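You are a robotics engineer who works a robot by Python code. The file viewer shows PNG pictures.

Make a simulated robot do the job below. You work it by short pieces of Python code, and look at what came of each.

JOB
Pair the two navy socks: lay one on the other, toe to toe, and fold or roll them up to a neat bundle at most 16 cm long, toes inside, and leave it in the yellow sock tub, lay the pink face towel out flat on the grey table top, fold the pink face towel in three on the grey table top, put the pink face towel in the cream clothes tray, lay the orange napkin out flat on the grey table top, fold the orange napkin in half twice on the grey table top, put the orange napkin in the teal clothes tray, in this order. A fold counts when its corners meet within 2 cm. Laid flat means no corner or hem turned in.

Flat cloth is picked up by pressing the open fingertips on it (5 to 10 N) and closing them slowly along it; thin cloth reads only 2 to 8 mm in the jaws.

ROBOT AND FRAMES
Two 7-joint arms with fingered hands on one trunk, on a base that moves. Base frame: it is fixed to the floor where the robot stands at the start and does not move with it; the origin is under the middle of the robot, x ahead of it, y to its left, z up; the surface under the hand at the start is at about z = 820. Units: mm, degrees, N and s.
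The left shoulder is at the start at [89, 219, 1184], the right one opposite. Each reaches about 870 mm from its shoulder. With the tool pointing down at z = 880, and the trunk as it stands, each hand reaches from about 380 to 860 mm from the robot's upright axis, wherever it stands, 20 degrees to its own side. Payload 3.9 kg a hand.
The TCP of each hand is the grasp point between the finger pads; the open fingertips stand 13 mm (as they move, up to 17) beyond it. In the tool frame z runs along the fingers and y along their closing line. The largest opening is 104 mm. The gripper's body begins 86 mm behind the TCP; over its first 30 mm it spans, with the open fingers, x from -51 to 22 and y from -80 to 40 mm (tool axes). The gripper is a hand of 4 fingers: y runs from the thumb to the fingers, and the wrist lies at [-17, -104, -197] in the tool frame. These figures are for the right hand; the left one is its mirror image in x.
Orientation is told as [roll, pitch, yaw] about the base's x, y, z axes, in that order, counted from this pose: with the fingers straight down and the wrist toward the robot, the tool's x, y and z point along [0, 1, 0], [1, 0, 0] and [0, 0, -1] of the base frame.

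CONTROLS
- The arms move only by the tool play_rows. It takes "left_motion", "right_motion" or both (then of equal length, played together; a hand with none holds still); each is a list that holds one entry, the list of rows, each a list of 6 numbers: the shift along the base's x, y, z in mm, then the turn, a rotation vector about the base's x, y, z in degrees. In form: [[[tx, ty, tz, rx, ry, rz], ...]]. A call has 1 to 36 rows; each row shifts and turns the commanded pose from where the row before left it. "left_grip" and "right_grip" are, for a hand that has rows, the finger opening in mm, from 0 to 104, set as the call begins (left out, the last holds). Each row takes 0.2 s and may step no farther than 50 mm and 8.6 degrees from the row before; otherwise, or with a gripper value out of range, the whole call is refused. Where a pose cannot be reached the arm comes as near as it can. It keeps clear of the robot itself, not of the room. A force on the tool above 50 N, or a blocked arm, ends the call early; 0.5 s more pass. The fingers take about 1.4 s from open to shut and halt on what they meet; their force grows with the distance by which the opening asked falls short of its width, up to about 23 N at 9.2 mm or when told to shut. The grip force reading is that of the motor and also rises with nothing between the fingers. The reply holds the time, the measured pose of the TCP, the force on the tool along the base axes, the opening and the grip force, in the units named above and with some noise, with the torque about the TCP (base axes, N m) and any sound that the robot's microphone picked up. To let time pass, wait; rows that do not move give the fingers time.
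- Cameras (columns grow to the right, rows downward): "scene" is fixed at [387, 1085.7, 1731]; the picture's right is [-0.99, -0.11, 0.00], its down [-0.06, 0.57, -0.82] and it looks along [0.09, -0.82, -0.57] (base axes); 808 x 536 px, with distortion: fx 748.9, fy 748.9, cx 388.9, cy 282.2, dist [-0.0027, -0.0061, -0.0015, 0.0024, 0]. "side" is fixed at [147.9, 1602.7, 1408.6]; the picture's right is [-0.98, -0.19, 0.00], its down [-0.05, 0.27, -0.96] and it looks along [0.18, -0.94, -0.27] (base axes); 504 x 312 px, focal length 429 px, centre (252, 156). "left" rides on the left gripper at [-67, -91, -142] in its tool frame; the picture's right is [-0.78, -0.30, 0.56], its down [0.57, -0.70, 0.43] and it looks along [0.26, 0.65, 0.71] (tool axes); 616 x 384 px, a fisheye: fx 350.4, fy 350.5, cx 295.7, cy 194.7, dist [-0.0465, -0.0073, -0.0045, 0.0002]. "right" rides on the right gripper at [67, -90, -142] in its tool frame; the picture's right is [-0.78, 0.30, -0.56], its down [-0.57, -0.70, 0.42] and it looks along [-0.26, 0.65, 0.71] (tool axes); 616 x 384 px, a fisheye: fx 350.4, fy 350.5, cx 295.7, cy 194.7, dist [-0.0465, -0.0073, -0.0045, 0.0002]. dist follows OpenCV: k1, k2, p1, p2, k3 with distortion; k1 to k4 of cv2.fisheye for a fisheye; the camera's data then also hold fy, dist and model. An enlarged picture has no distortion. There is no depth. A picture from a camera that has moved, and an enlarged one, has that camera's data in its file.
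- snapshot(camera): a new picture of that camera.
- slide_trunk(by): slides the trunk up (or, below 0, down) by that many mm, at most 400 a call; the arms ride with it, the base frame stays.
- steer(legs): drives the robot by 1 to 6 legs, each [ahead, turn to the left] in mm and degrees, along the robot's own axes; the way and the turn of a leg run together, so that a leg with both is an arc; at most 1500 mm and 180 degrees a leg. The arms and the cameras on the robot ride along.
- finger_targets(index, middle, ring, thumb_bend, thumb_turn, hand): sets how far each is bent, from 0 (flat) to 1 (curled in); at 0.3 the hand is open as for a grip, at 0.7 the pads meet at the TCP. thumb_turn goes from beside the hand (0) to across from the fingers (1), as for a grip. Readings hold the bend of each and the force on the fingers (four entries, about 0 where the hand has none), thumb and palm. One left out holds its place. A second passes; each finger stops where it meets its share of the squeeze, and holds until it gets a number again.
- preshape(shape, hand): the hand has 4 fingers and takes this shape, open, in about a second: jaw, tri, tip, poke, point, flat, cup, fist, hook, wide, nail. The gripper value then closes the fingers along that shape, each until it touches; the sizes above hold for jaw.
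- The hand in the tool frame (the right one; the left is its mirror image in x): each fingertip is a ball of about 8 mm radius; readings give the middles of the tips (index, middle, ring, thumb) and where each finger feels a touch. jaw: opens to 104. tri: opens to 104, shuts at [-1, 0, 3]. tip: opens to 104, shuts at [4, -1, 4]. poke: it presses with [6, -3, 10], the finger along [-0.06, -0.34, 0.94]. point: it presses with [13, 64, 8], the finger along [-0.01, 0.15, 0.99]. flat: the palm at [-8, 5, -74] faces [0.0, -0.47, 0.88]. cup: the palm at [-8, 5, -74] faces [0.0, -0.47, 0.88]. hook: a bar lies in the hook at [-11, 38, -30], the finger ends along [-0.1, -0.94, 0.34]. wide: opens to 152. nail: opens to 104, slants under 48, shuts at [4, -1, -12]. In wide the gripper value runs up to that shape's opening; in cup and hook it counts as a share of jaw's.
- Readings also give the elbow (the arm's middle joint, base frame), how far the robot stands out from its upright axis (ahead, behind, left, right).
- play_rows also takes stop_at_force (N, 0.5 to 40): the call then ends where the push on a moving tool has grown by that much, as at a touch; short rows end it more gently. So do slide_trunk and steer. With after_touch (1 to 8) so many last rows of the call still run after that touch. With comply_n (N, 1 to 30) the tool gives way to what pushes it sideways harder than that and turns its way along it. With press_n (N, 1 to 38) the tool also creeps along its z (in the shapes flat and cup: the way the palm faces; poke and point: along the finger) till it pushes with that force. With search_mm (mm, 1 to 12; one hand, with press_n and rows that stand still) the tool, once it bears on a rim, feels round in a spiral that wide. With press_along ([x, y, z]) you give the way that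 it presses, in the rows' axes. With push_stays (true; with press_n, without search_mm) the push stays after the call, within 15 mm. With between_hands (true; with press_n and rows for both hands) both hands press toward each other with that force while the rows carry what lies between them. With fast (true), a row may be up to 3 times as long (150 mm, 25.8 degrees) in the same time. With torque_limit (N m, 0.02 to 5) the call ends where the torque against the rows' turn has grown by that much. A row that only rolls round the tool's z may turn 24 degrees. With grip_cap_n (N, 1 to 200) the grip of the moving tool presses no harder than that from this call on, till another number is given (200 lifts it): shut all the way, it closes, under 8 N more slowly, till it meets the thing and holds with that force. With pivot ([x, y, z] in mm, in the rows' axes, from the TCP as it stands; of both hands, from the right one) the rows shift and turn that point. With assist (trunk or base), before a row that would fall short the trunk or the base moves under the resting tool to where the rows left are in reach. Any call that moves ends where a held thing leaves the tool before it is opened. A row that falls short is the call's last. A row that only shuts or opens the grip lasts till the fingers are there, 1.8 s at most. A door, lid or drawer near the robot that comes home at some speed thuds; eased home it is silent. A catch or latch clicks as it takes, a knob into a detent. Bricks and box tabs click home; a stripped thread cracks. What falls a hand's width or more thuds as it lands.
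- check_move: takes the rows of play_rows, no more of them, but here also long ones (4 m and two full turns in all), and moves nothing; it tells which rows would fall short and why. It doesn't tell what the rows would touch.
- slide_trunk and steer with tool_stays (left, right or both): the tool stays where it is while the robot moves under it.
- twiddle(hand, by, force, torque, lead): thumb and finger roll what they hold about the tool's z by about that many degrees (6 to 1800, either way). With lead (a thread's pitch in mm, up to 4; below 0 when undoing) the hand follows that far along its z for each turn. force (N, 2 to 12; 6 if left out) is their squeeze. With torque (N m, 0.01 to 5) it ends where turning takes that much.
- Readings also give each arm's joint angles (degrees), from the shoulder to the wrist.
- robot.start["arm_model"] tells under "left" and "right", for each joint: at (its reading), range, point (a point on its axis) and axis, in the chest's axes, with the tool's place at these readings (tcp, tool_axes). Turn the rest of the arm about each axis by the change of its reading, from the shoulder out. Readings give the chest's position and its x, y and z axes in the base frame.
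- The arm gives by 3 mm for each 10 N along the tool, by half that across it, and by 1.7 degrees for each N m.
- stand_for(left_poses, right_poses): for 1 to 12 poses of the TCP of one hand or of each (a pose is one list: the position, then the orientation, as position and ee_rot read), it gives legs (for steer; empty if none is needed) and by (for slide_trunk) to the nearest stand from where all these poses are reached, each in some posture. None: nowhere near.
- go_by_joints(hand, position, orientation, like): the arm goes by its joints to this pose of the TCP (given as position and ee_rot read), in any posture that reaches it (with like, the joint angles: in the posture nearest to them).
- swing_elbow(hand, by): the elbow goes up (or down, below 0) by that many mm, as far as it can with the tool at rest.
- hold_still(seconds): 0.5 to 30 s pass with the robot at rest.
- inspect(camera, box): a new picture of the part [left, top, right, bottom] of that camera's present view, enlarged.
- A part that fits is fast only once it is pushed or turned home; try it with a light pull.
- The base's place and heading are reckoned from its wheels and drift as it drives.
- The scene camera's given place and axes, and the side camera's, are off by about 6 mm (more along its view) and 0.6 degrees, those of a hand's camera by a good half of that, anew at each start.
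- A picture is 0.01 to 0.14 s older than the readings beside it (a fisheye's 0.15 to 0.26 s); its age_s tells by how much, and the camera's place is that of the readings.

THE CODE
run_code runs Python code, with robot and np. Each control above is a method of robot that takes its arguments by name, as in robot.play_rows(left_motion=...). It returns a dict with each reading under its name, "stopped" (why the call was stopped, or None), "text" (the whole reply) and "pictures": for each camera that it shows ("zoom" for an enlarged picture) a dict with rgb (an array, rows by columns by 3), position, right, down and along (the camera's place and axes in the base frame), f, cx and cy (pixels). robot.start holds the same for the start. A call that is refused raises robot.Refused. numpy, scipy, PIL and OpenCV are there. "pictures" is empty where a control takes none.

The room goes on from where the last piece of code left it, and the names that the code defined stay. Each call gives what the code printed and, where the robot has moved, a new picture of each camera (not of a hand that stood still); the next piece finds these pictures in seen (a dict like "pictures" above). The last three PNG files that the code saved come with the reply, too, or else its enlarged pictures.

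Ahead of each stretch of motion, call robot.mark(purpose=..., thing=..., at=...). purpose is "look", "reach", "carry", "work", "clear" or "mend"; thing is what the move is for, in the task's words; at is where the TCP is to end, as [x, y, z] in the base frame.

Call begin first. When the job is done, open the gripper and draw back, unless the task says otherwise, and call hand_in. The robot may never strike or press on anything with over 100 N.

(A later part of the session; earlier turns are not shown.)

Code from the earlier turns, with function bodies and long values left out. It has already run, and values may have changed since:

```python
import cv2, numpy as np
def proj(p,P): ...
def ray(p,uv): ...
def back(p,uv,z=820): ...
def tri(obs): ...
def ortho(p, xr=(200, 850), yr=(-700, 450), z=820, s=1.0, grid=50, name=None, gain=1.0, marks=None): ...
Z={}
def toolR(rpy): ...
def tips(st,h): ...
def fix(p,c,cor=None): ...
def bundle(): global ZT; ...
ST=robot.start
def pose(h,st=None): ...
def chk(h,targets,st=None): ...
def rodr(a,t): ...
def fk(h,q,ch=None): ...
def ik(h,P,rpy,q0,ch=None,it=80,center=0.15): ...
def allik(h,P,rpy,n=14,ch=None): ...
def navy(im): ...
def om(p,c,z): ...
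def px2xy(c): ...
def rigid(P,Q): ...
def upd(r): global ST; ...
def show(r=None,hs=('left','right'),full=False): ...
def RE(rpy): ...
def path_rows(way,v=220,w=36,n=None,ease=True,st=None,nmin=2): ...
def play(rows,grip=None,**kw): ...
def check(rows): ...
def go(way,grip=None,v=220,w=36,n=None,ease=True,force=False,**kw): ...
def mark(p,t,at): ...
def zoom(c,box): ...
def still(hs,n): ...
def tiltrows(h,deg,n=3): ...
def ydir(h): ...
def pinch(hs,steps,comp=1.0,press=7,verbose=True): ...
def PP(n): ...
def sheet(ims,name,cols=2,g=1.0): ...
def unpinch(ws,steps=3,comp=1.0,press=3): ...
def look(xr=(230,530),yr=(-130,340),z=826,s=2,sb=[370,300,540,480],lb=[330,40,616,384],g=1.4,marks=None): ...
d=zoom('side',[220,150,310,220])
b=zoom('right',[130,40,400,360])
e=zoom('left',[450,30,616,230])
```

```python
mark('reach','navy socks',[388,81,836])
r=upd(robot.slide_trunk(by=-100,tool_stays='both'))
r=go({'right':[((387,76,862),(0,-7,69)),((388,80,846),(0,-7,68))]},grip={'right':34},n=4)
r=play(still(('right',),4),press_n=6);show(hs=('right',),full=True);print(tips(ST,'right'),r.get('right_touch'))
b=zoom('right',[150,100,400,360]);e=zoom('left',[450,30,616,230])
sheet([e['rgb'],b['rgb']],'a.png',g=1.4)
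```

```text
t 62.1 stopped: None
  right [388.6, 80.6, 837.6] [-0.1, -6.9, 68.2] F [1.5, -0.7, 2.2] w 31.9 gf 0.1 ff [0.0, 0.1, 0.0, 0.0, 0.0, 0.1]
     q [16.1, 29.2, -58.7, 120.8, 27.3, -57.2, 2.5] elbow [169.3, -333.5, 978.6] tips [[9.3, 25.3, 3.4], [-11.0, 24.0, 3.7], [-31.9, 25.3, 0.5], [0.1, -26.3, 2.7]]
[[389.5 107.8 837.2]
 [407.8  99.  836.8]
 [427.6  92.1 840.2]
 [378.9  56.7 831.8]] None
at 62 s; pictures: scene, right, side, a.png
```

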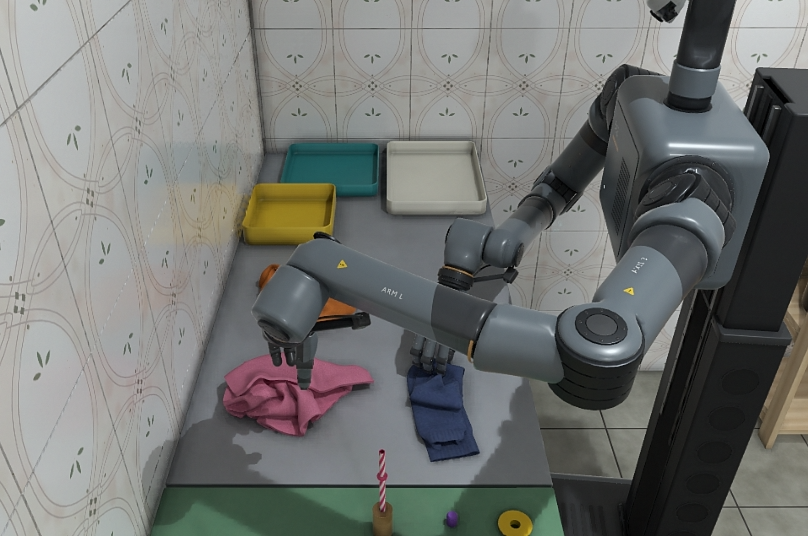

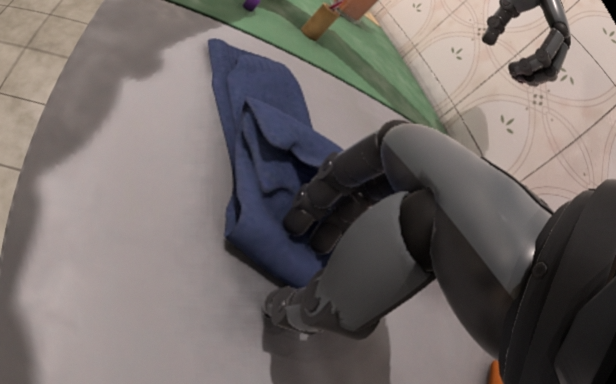

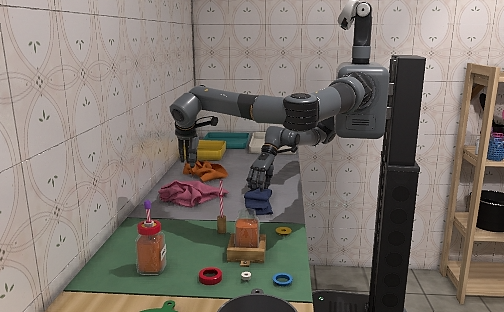

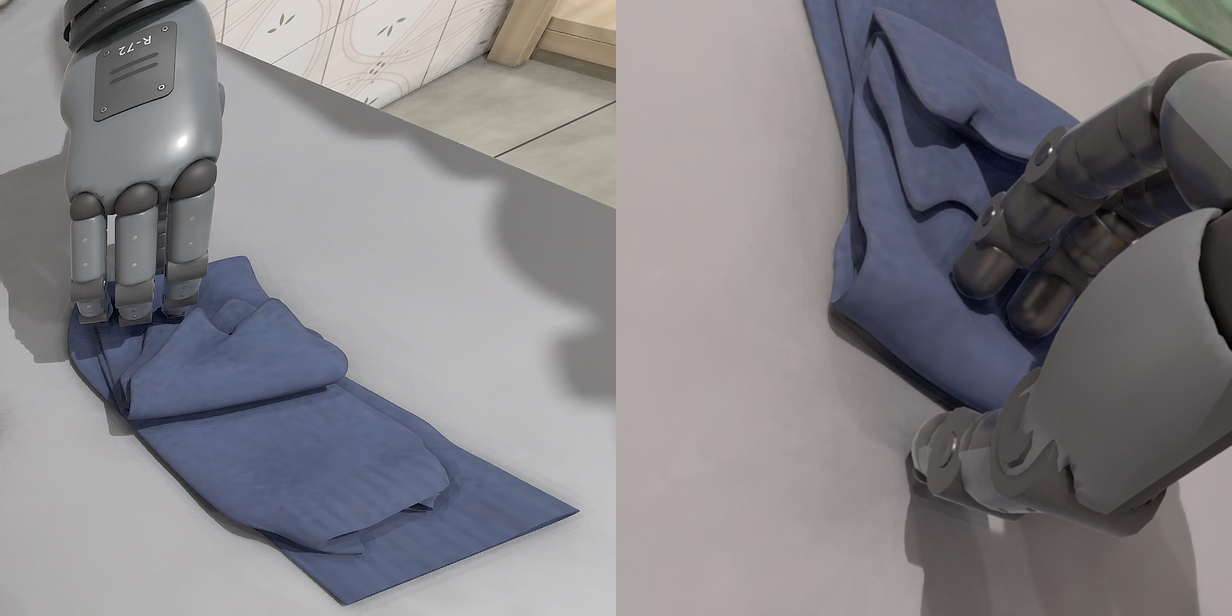

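```python
mark('work','navy socks',[393,92,836])
r=play(still(('right',),2),press_n=6);show(hs=('right',));print(r.get('right_touch'))
pinch(('right',),[0],comp=0.9,press=6);show(hs=('right',),full=True)
b=zoom('right',[150,100,400,360]);e=zoom('left',[450,30,616,230])
sheet([e['rgb'],b['rgb']],'a.png',g=1.4)
```

```text
t 62.8 stopped: None
  right [387.1, 80.3, 836.3] [-0.1, -7.0, 68.2] F [-0.2, -0.1, 4.3] w 34.1 gf 0.0 ff [0.0, 0.0, 0.1, 0.1, 1.0, 0.0]
[None, None, None, [3.8, -29.8, 13.1]]
t 64.1 stopped: None
  right [392.9, 95.7, 838.9] [-0.1, -7.3, 68.2] F [0.6, 2.0, 7.1] w 0.0 gf 0.1 ff [0.0, 0.0, 0.0, 0.1, 0.0, 0.0]
t 64.1 stopped: None
  right [392.9, 95.7, 838.9] [-0.1, -7.3, 68.2] F [0.6, 2.0, 7.1] w 0.0 gf 0.1 ff [0.0, 0.0, 0.0, 0.1, 0.0, 0.0]
     q [17.4, 26.9, -59.3, 118.6, 26.7, -57.2, 2.9] elbow [177.0, -325.8, 977.5] tips [[9.1, 10.2, 4.8], [-11.5, 9.9, 5.2], [-30.0, 9.3, 1.0], [0.0, -11.4, 3.5]]
at 64 s; pictures: scene, right, side, a.png
```

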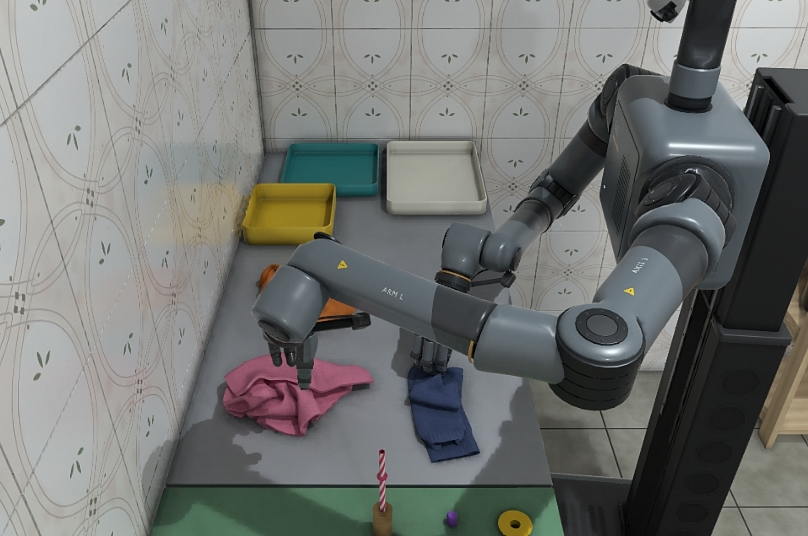

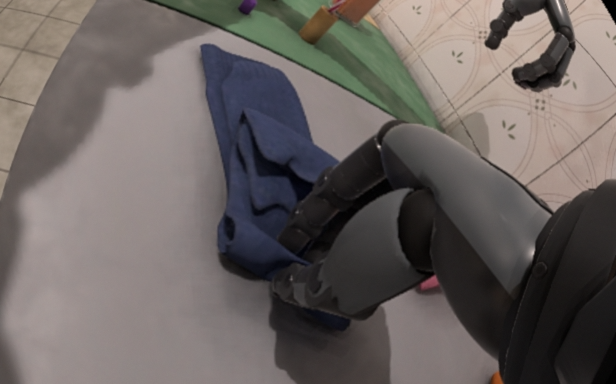

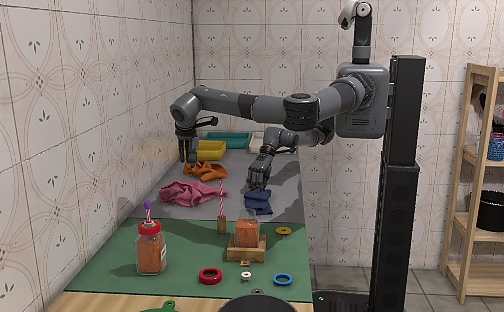

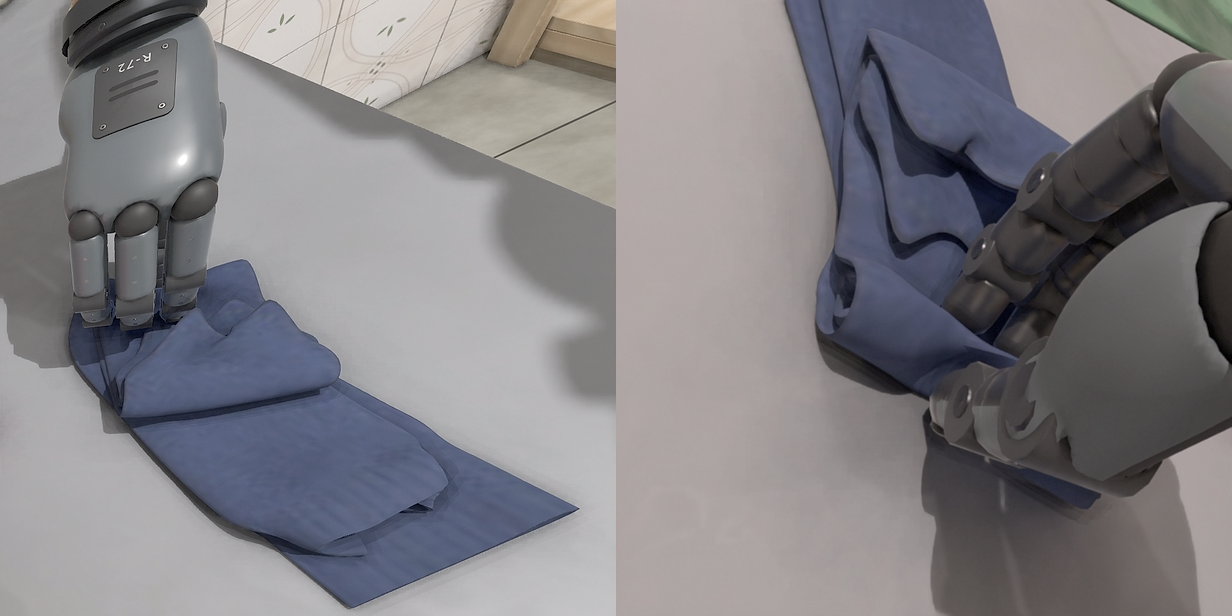

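```python
r=play(still(('right',),3),grip={'right':0});show(hs=('right',),full=True)
b=zoom('right',[200,180,380,350]);sheet([b['rgb']],'a.png',cols=1,g=1.5)
```

```text
t 65.9 stopped: None
  right [392.6, 95.4, 839.4] [-0.1, -7.3, 68.2] F [1.1, 1.3, 6.8] w 0.0 gf 22.7 ff [0.0, 0.0, 0.0, 0.0, 0.0, 0.1]
     q [17.4, 26.9, -59.3, 118.6, 26.7, -57.3, 2.9] elbow [177.0, -325.8, 977.5] tips [[7.3, 5.8, 4.4], [-10.4, 7.0, 5.2], [-30.4, 2.3, 0.1], [-0.6, -10.5, 4.0]]
at 66 s; pictures: scene, side, a.png
```

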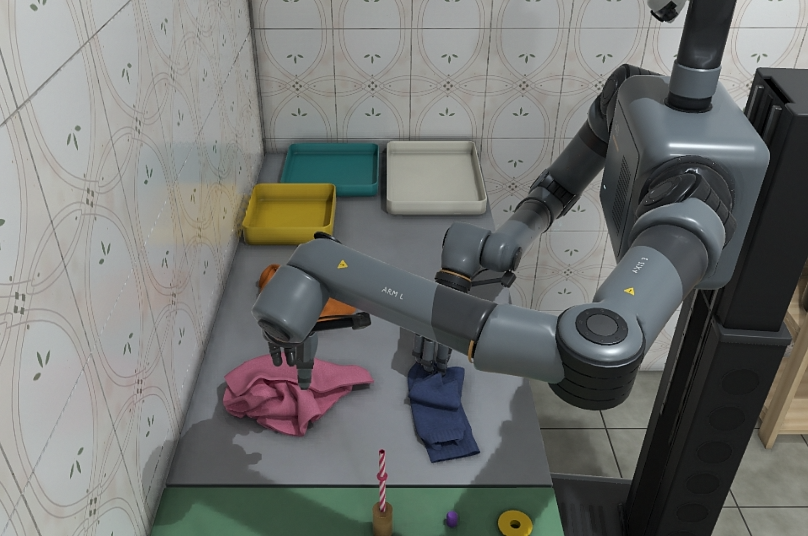

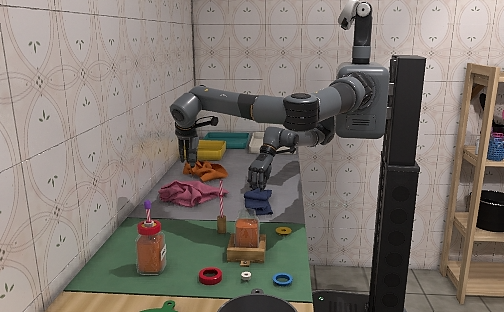

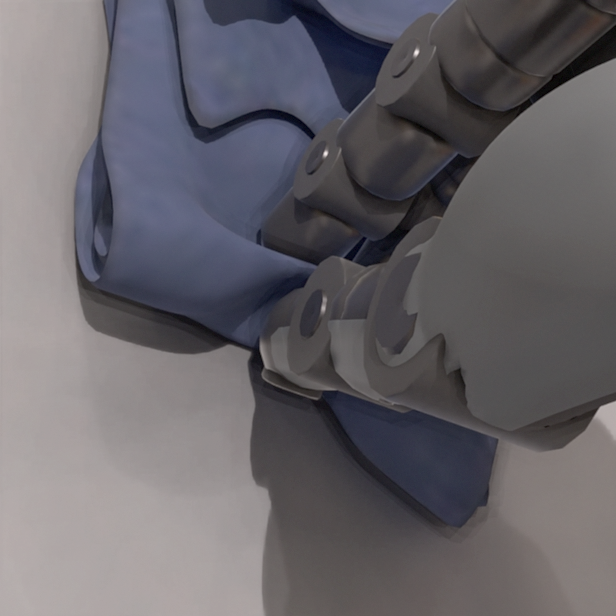

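```python
mark('work','navy socks',[371,266,858])
r=go({'right':[((393,103,865),(0,-3,72)),((391,130,895),(0,3,80)),((388,165,908),(0,8,90))]},v=75);show(hs=('right',),full=True)
b=zoom('right',[150,100,400,380]);e=zoom('left',[450,30,616,230]);d=zoom('side',[225,160,295,220])
sheet([e['rgb'],b['rgb'],d['rgb']],'a.png',g=1.4)
```

```text
t 68.2 stopped: None
  right [388.2, 163.5, 904.3] [0.2, 8.3, 89.8] F [0.0, -0.1, 0.1] w 0.0 gf 22.8 ff [0.0, 0.0, 0.0, 0.1, 0.1, 0.1]
     q [43.4, 12.6, -61.0, 107.0, 49.3, -79.8, -5.0] elbow [289.9, -233.3, 1027.3] tips [[7.3, 5.8, 4.4], [-11.3, 5.3, 4.7], [-28.9, 0.6, -0.8], [-0.6, -10.5, 4.0]]
at 68 s; pictures: scene, right, side, a.png
```

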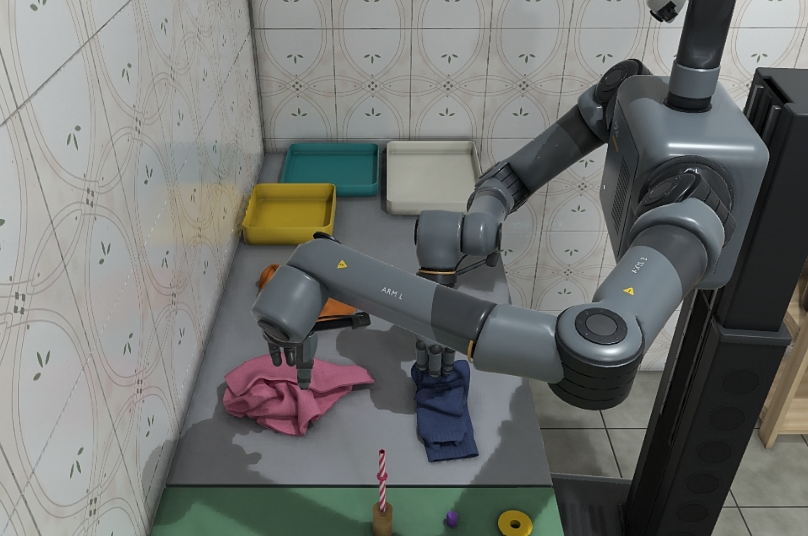

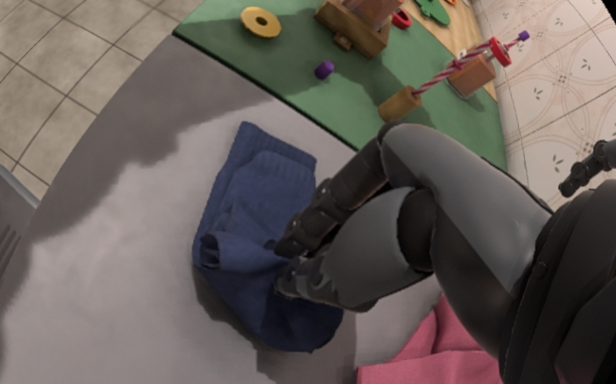

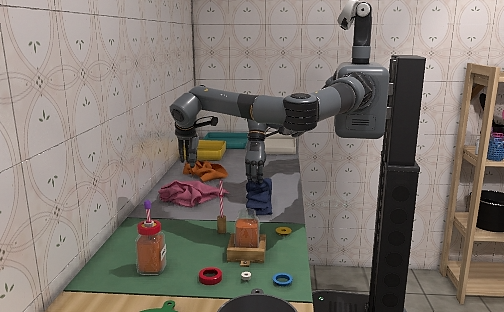

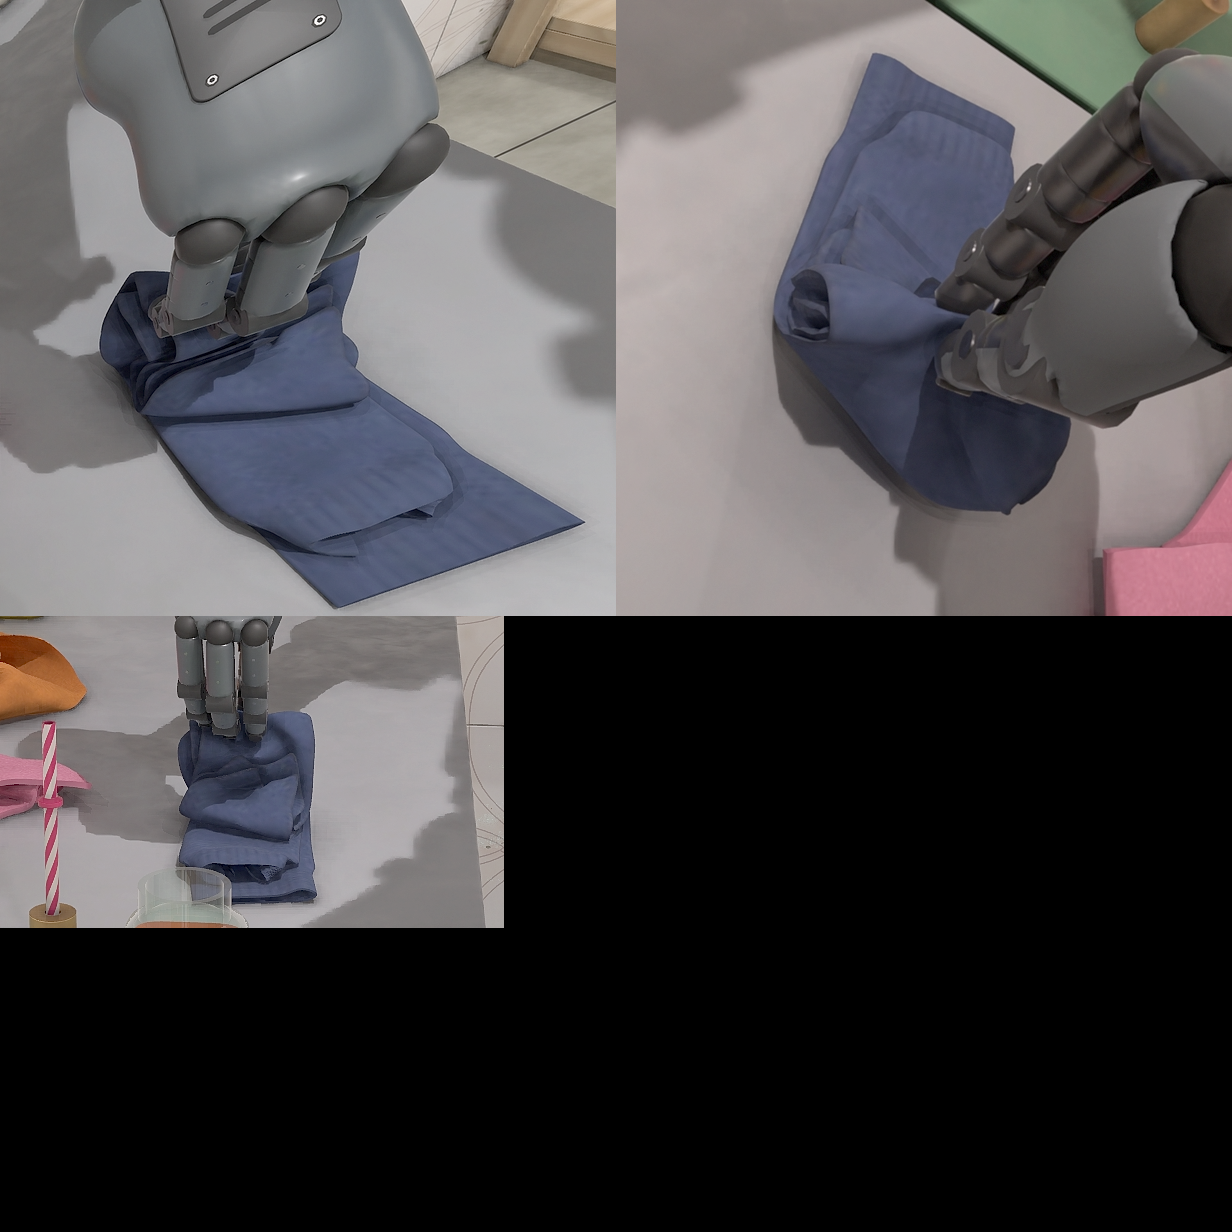

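```python
r=go({'right':[((383,205,910),(0,13,100)),((375,245,893),(0,20,110)),((368,268,860),(0,26,116))]},v=75);show(hs=('right',),full=True)
b=zoom('right',[130,130,400,384]);e=zoom('left',[450,80,616,300]);d=zoom('side',[225,160,295,220]);c=zoom('scene',[390,370,510,480])
ortho(fix(b,'right'),z=838,name='o_r.png',xr=(260,480),yr=(100,360),s=2.5,gain=1.4)
sheet([e['rgb'],b['rgb'],d['rgb'],c['rgb']],'a.png',g=1.4)
```

```text
t 73.4 stopped: None
  right [368.1, 268.0, 860.2] [0.1, 26.0, 115.8] F [-0.4, 0.2, -0.1] w 0.0 gf 23.0 ff [0.1, 0.1, 0.0, 0.0, 0.0, 0.0]
     q [74.2, -12.8, -79.9, 66.7, 73.2, -73.4, -23.2] elbow [316.2, -76.3, 1136.8] tips [[7.3, 5.8, 4.4], [-11.3, 5.3, 4.7], [-28.9, 0.6, -0.8], [-0.6, -10.5, 4.0]]
at 73 s; pictures: scene, right, side, o_r.png, a.png
```

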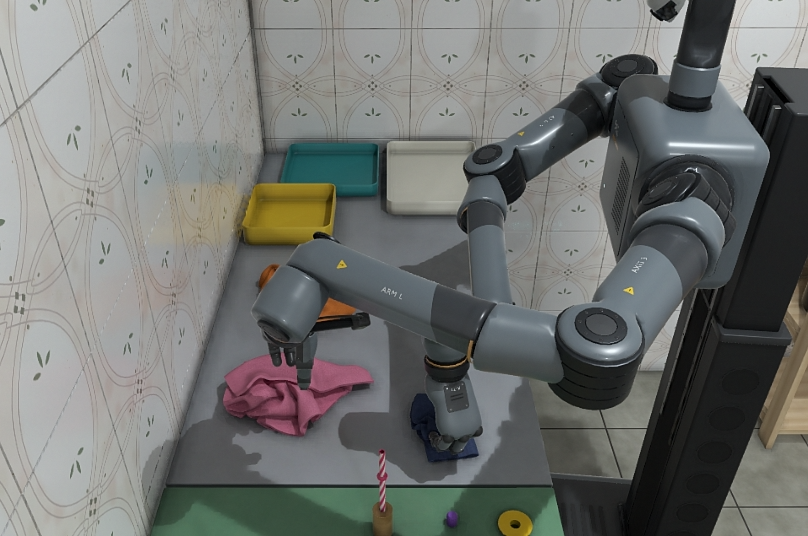

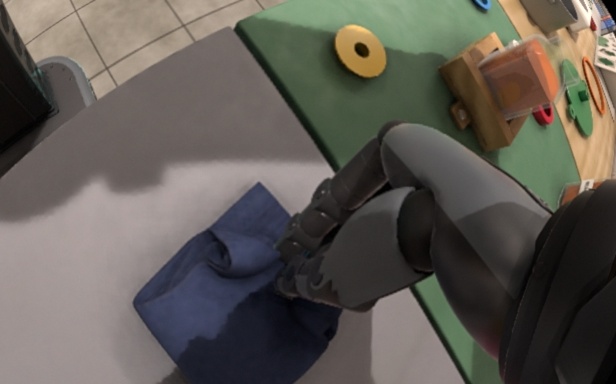

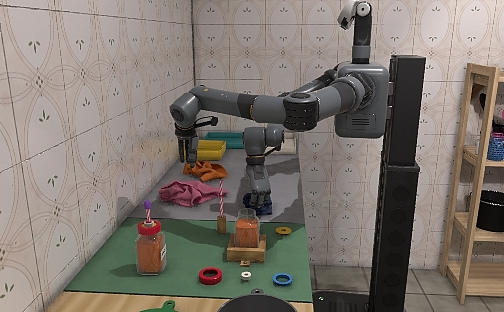

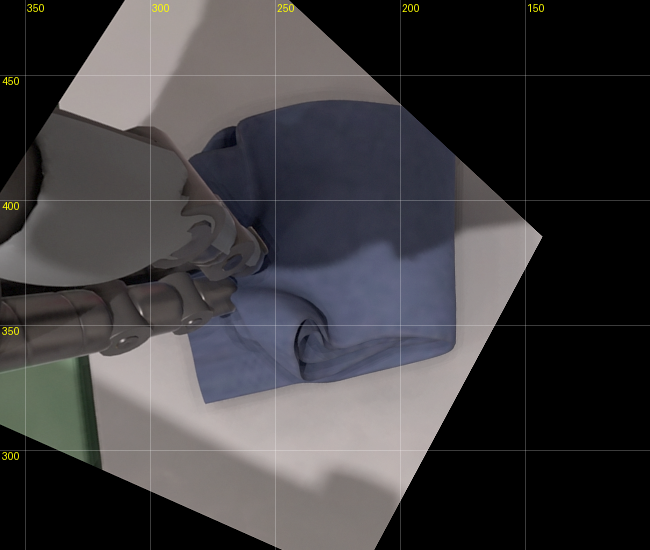

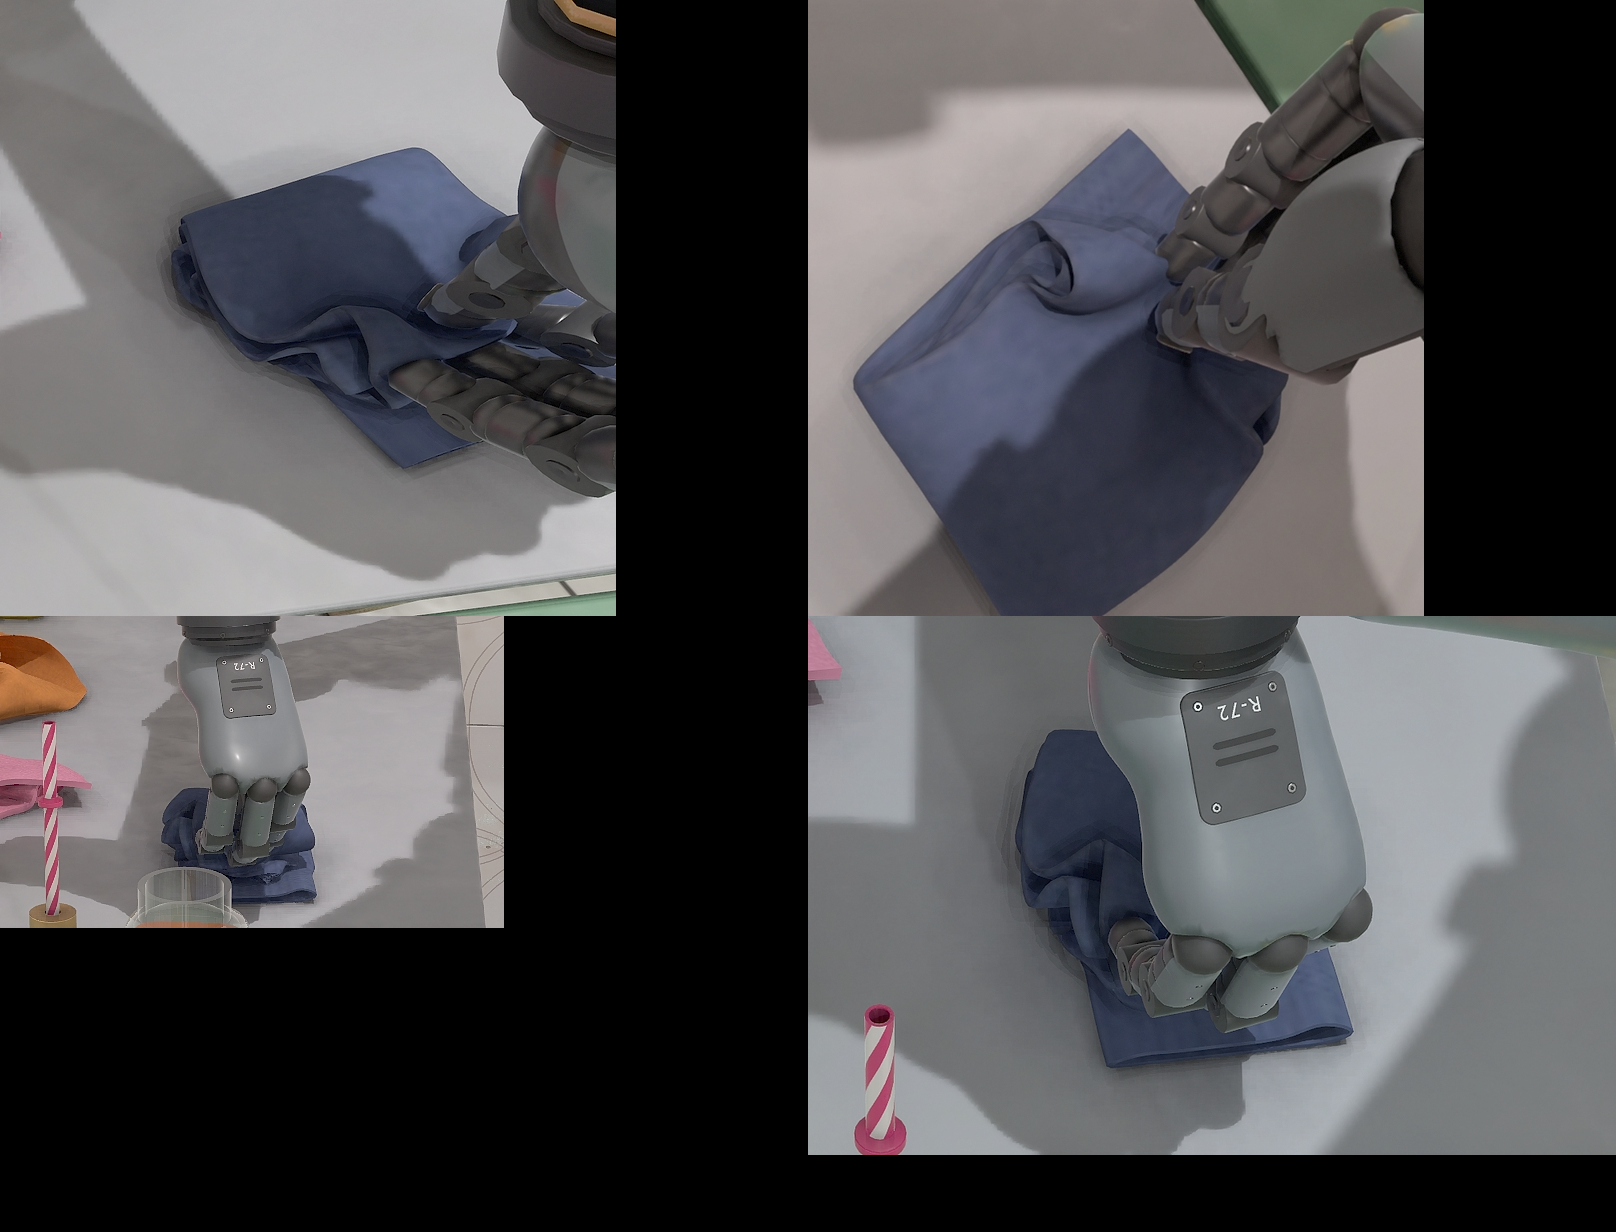

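```python
mark('reach','navy socks',[364,272,885])
r=go({'right':[((364,276,864),(0,24,114)),((366,270,888),(0,12,104))]},grip={'right':52},v=60,n=6);show(hs=('right',),full=True)
b=zoom('right',[130,130,400,384]);e=zoom('left',[450,80,616,300]);d=zoom('side',[225,160,295,220]);c=zoom('scene',[390,370,510,480])
ortho(fix(b,'right'),z=838,name='o_r.png',xr=(260,480),yr=(100,360),s=2.5,gain=1.4)
ortho(fix(e,'left'),z=838,name='o_l.png',xr=(260,480),yr=(100,360),s=2.5,gain=1.4)
sheet([e['rgb'],b['rgb'],d['rgb'],c['rgb']],'a.png',g=1.4)
```

```text
t 75.1 stopped: None
  right [366.7, 269.6, 887.3] [-0.2, 12.2, 104.4] F [0.6, 1.2, -0.2] w 51.7 gf 0.0 ff [0.0, 0.0, 0.0, 0.0, 0.0, 0.0]
     q [82.4, 1.7, -86.3, 84.0, 82.0, -53.2, -6.5] elbow [360.4, -126.4, 1181.0] tips [[9.9, 34.1, 3.8], [-10.1, 33.4, 4.2], [-31.9, 33.9, -0.1], [-0.3, -34.8, 2.8]]
at 75 s; pictures: scene, right, side, o_r.png, o_l.png, a.png
```

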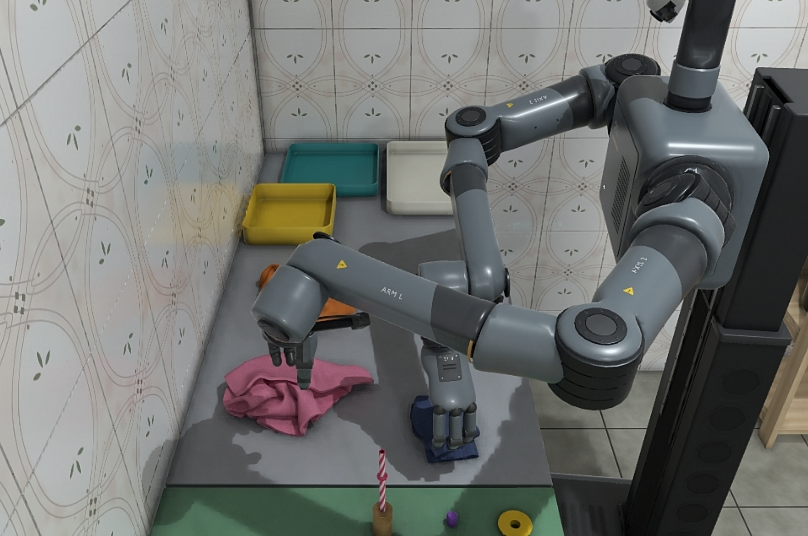

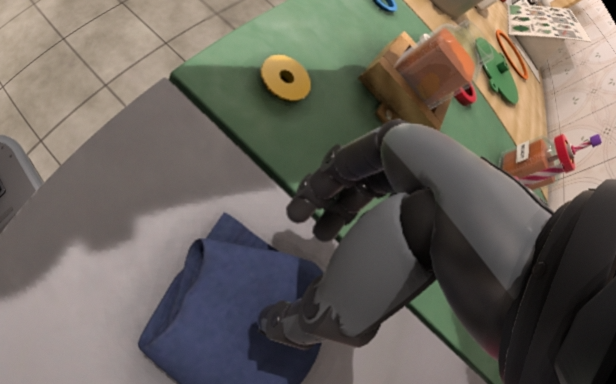

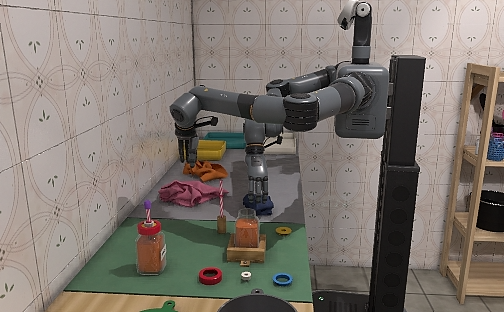

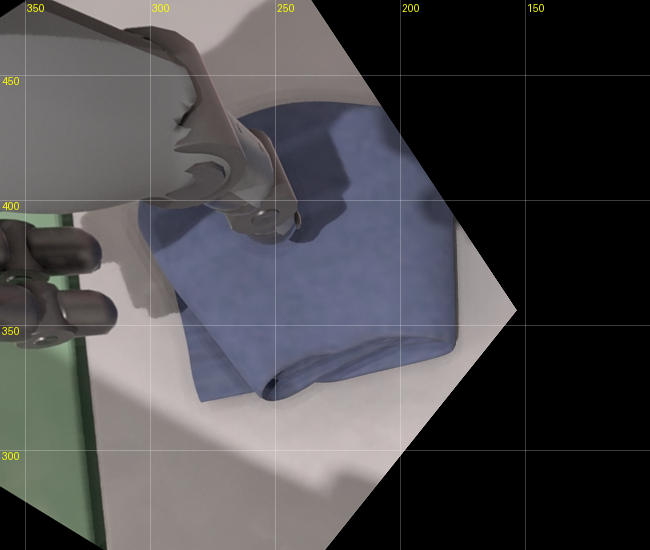

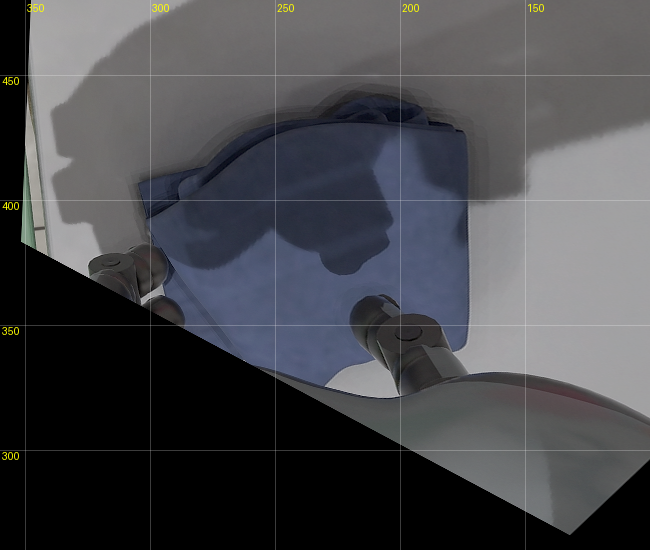

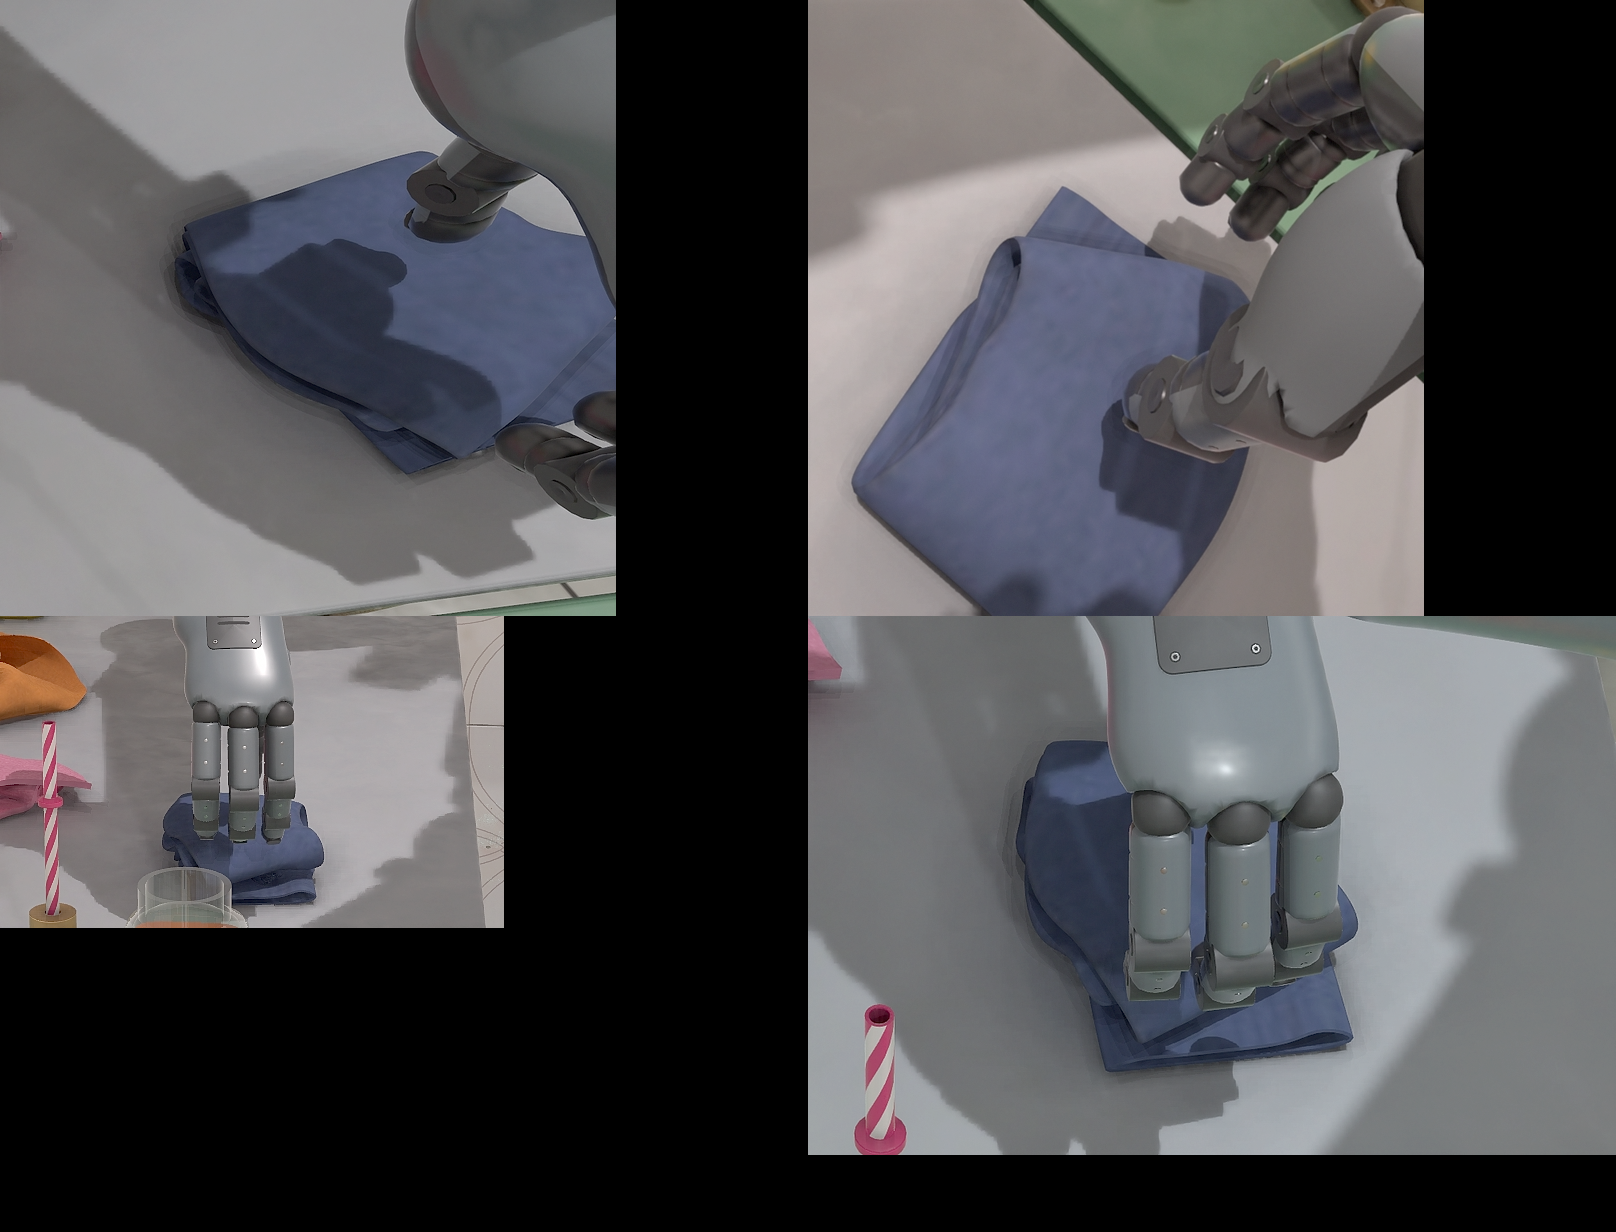

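```python
mark('reach','navy socks',[380,191,842])
r=go({'right':[((378,200,884),(0,-10,92)),((380,190,868),(0,-15,90)),((380,190,850),(0,-15,90))]},grip={'right':42},v=90)
r=play(still(('right',),6),press_n=5);show(hs=('right',),full=True);print(tips(ST,'right'),r.get('right_touch'))
b=zoom('right',[150,100,400,380]);e=zoom('left',[450,80,616,300])
sheet([e['rgb'],b['rgb']],'a.png',g=1.4)
```

```text
t 78.7 stopped: None
  right [379.4, 192.4, 843.6] [0.1, -15.4, 89.8] F [-0.6, -0.5, 2.1] w 41.5 gf 0.0 ff [0.1, 0.1, 0.0, 0.1, 0.1, 0.0]
     q [57.1, 28.9, -88.9, 106.3, 49.7, -24.1, 8.5] elbow [329.4, -295.1, 1092.7] tips [[8.5, 29.2, 3.9], [-10.9, 28.1, 4.0], [-31.5, 29.7, 0.2], [0.2, -29.1, 2.8]]
[[371.  221.6 847.6]
 [390.4 220.5 847.2]
 [411.  221.  851.2]
 [379.1 165.1 833.2]] None
at 79 s; pictures: scene, right, side, a.png
```

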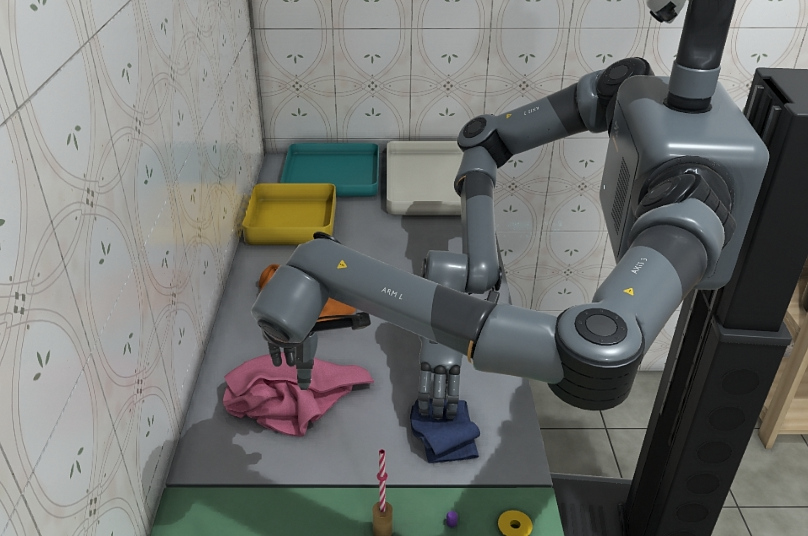

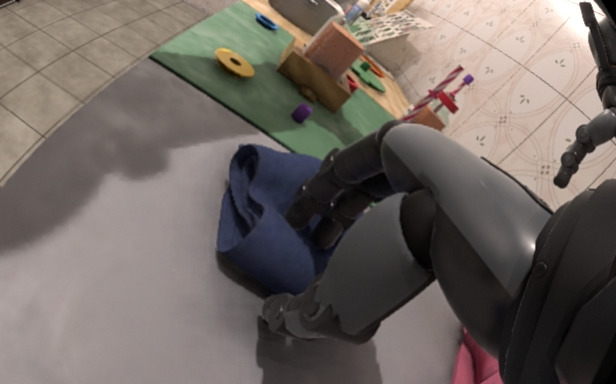

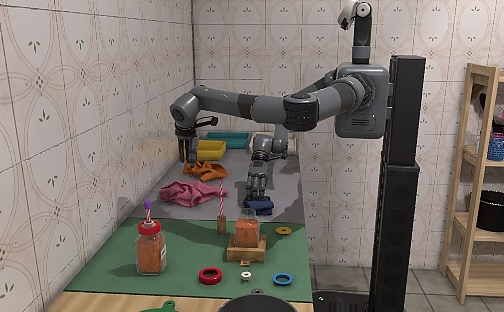

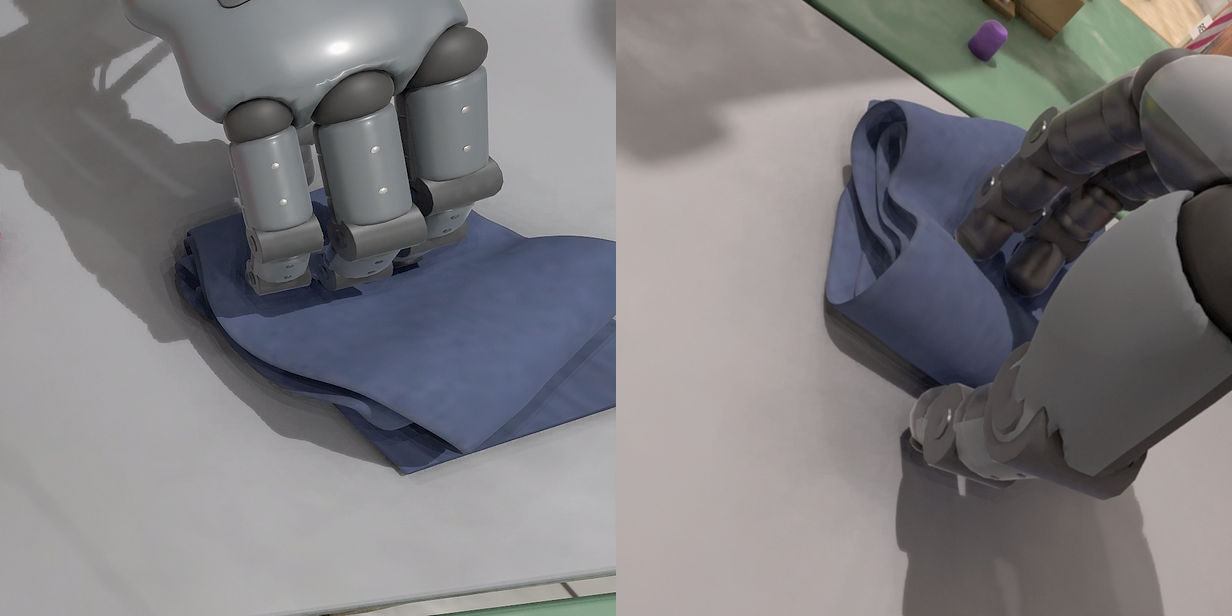

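```python
mark('work','navy socks',[380,207,843])
d=ydir('right')*17/3
rows={'right':np.vstack([np.tile([d[0],d[1],-0.4,0,0,0],(3,1)),np.zeros((5,6))])}
r=play(rows,grip={'right':0});show(hs=('right',),full=True)
b=zoom('right',[150,100,400,380]);e=zoom('left',[450,80,616,300])
sheet([e['rgb'],b['rgb']],'a.png',g=1.4)
tr_=fix(Z['trays'],'scene')
for nm,pts,z in(('yellow',[(37,369),(301,369),(306,244),(70,243)],868),('teal',[(428,248),(430,127),(172,127)],860),('cream',[(453,122),(707,121),(453,296)],860)):
    print(nm,[back(tr_,p,z)[:2] for p in pts])
print('floor',back(tr_,(170,421),821),back(tr_,(360,281),821),back(tr_,(620,335),821))
for z in (860,865,870,875): print(z,back(tr_,(170,369),z),back(tr_,(360,248),z))
```

```text
t 80.8 stopped: None
  right [381.1, 210.8, 845.2] [0.0, -15.7, 90.0] F [-0.1, 1.5, 7.8] w 6.0 gf 23.3 ff [0.0, 0.0, 0.0, 0.1, 0.0, 0.0]
     q [57.6, 25.7, -88.5, 103.7, 49.7, -24.4, 8.8] elbow [334.7, -278.6, 1091.4] tips [[7.6, 6.6, 4.9], [-10.8, 8.9, 4.0], [-30.1, 3.2, 0.5], [-0.7, -16.5, 2.3]]
yellow [array([ 850.7, -291.2]), array([ 648.9, -314.4]), array([ 677.9, -516.3]), array([ 876.7, -494.8])]
teal [array([ 576. , -536.1]), array([ 601.9, -775.5]), array([ 843.5, -746.9])]
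cream [array([ 581.5, -789.1]), array([ 341.6, -819.8]), array([ 546. , -455.8])]
floor [ 752.3 -301.7  821. ] [ 636.2 -541.8  821. ] [ 407.5 -475.2  821. ]
860 [ 752.5 -315.8  860. ] [ 633.6 -529.3  860. ]
865 [ 750.4 -307.7  865. ] [ 632.2 -520.1  865. ]
870 [ 748.3 -299.7  870. ] [ 630.8 -510.8  870. ]
875 [ 746.2 -291.6  875. ] [ 629.4 -501.5  875. ]
at 81 s; pictures: scene, right, side, a.png
```

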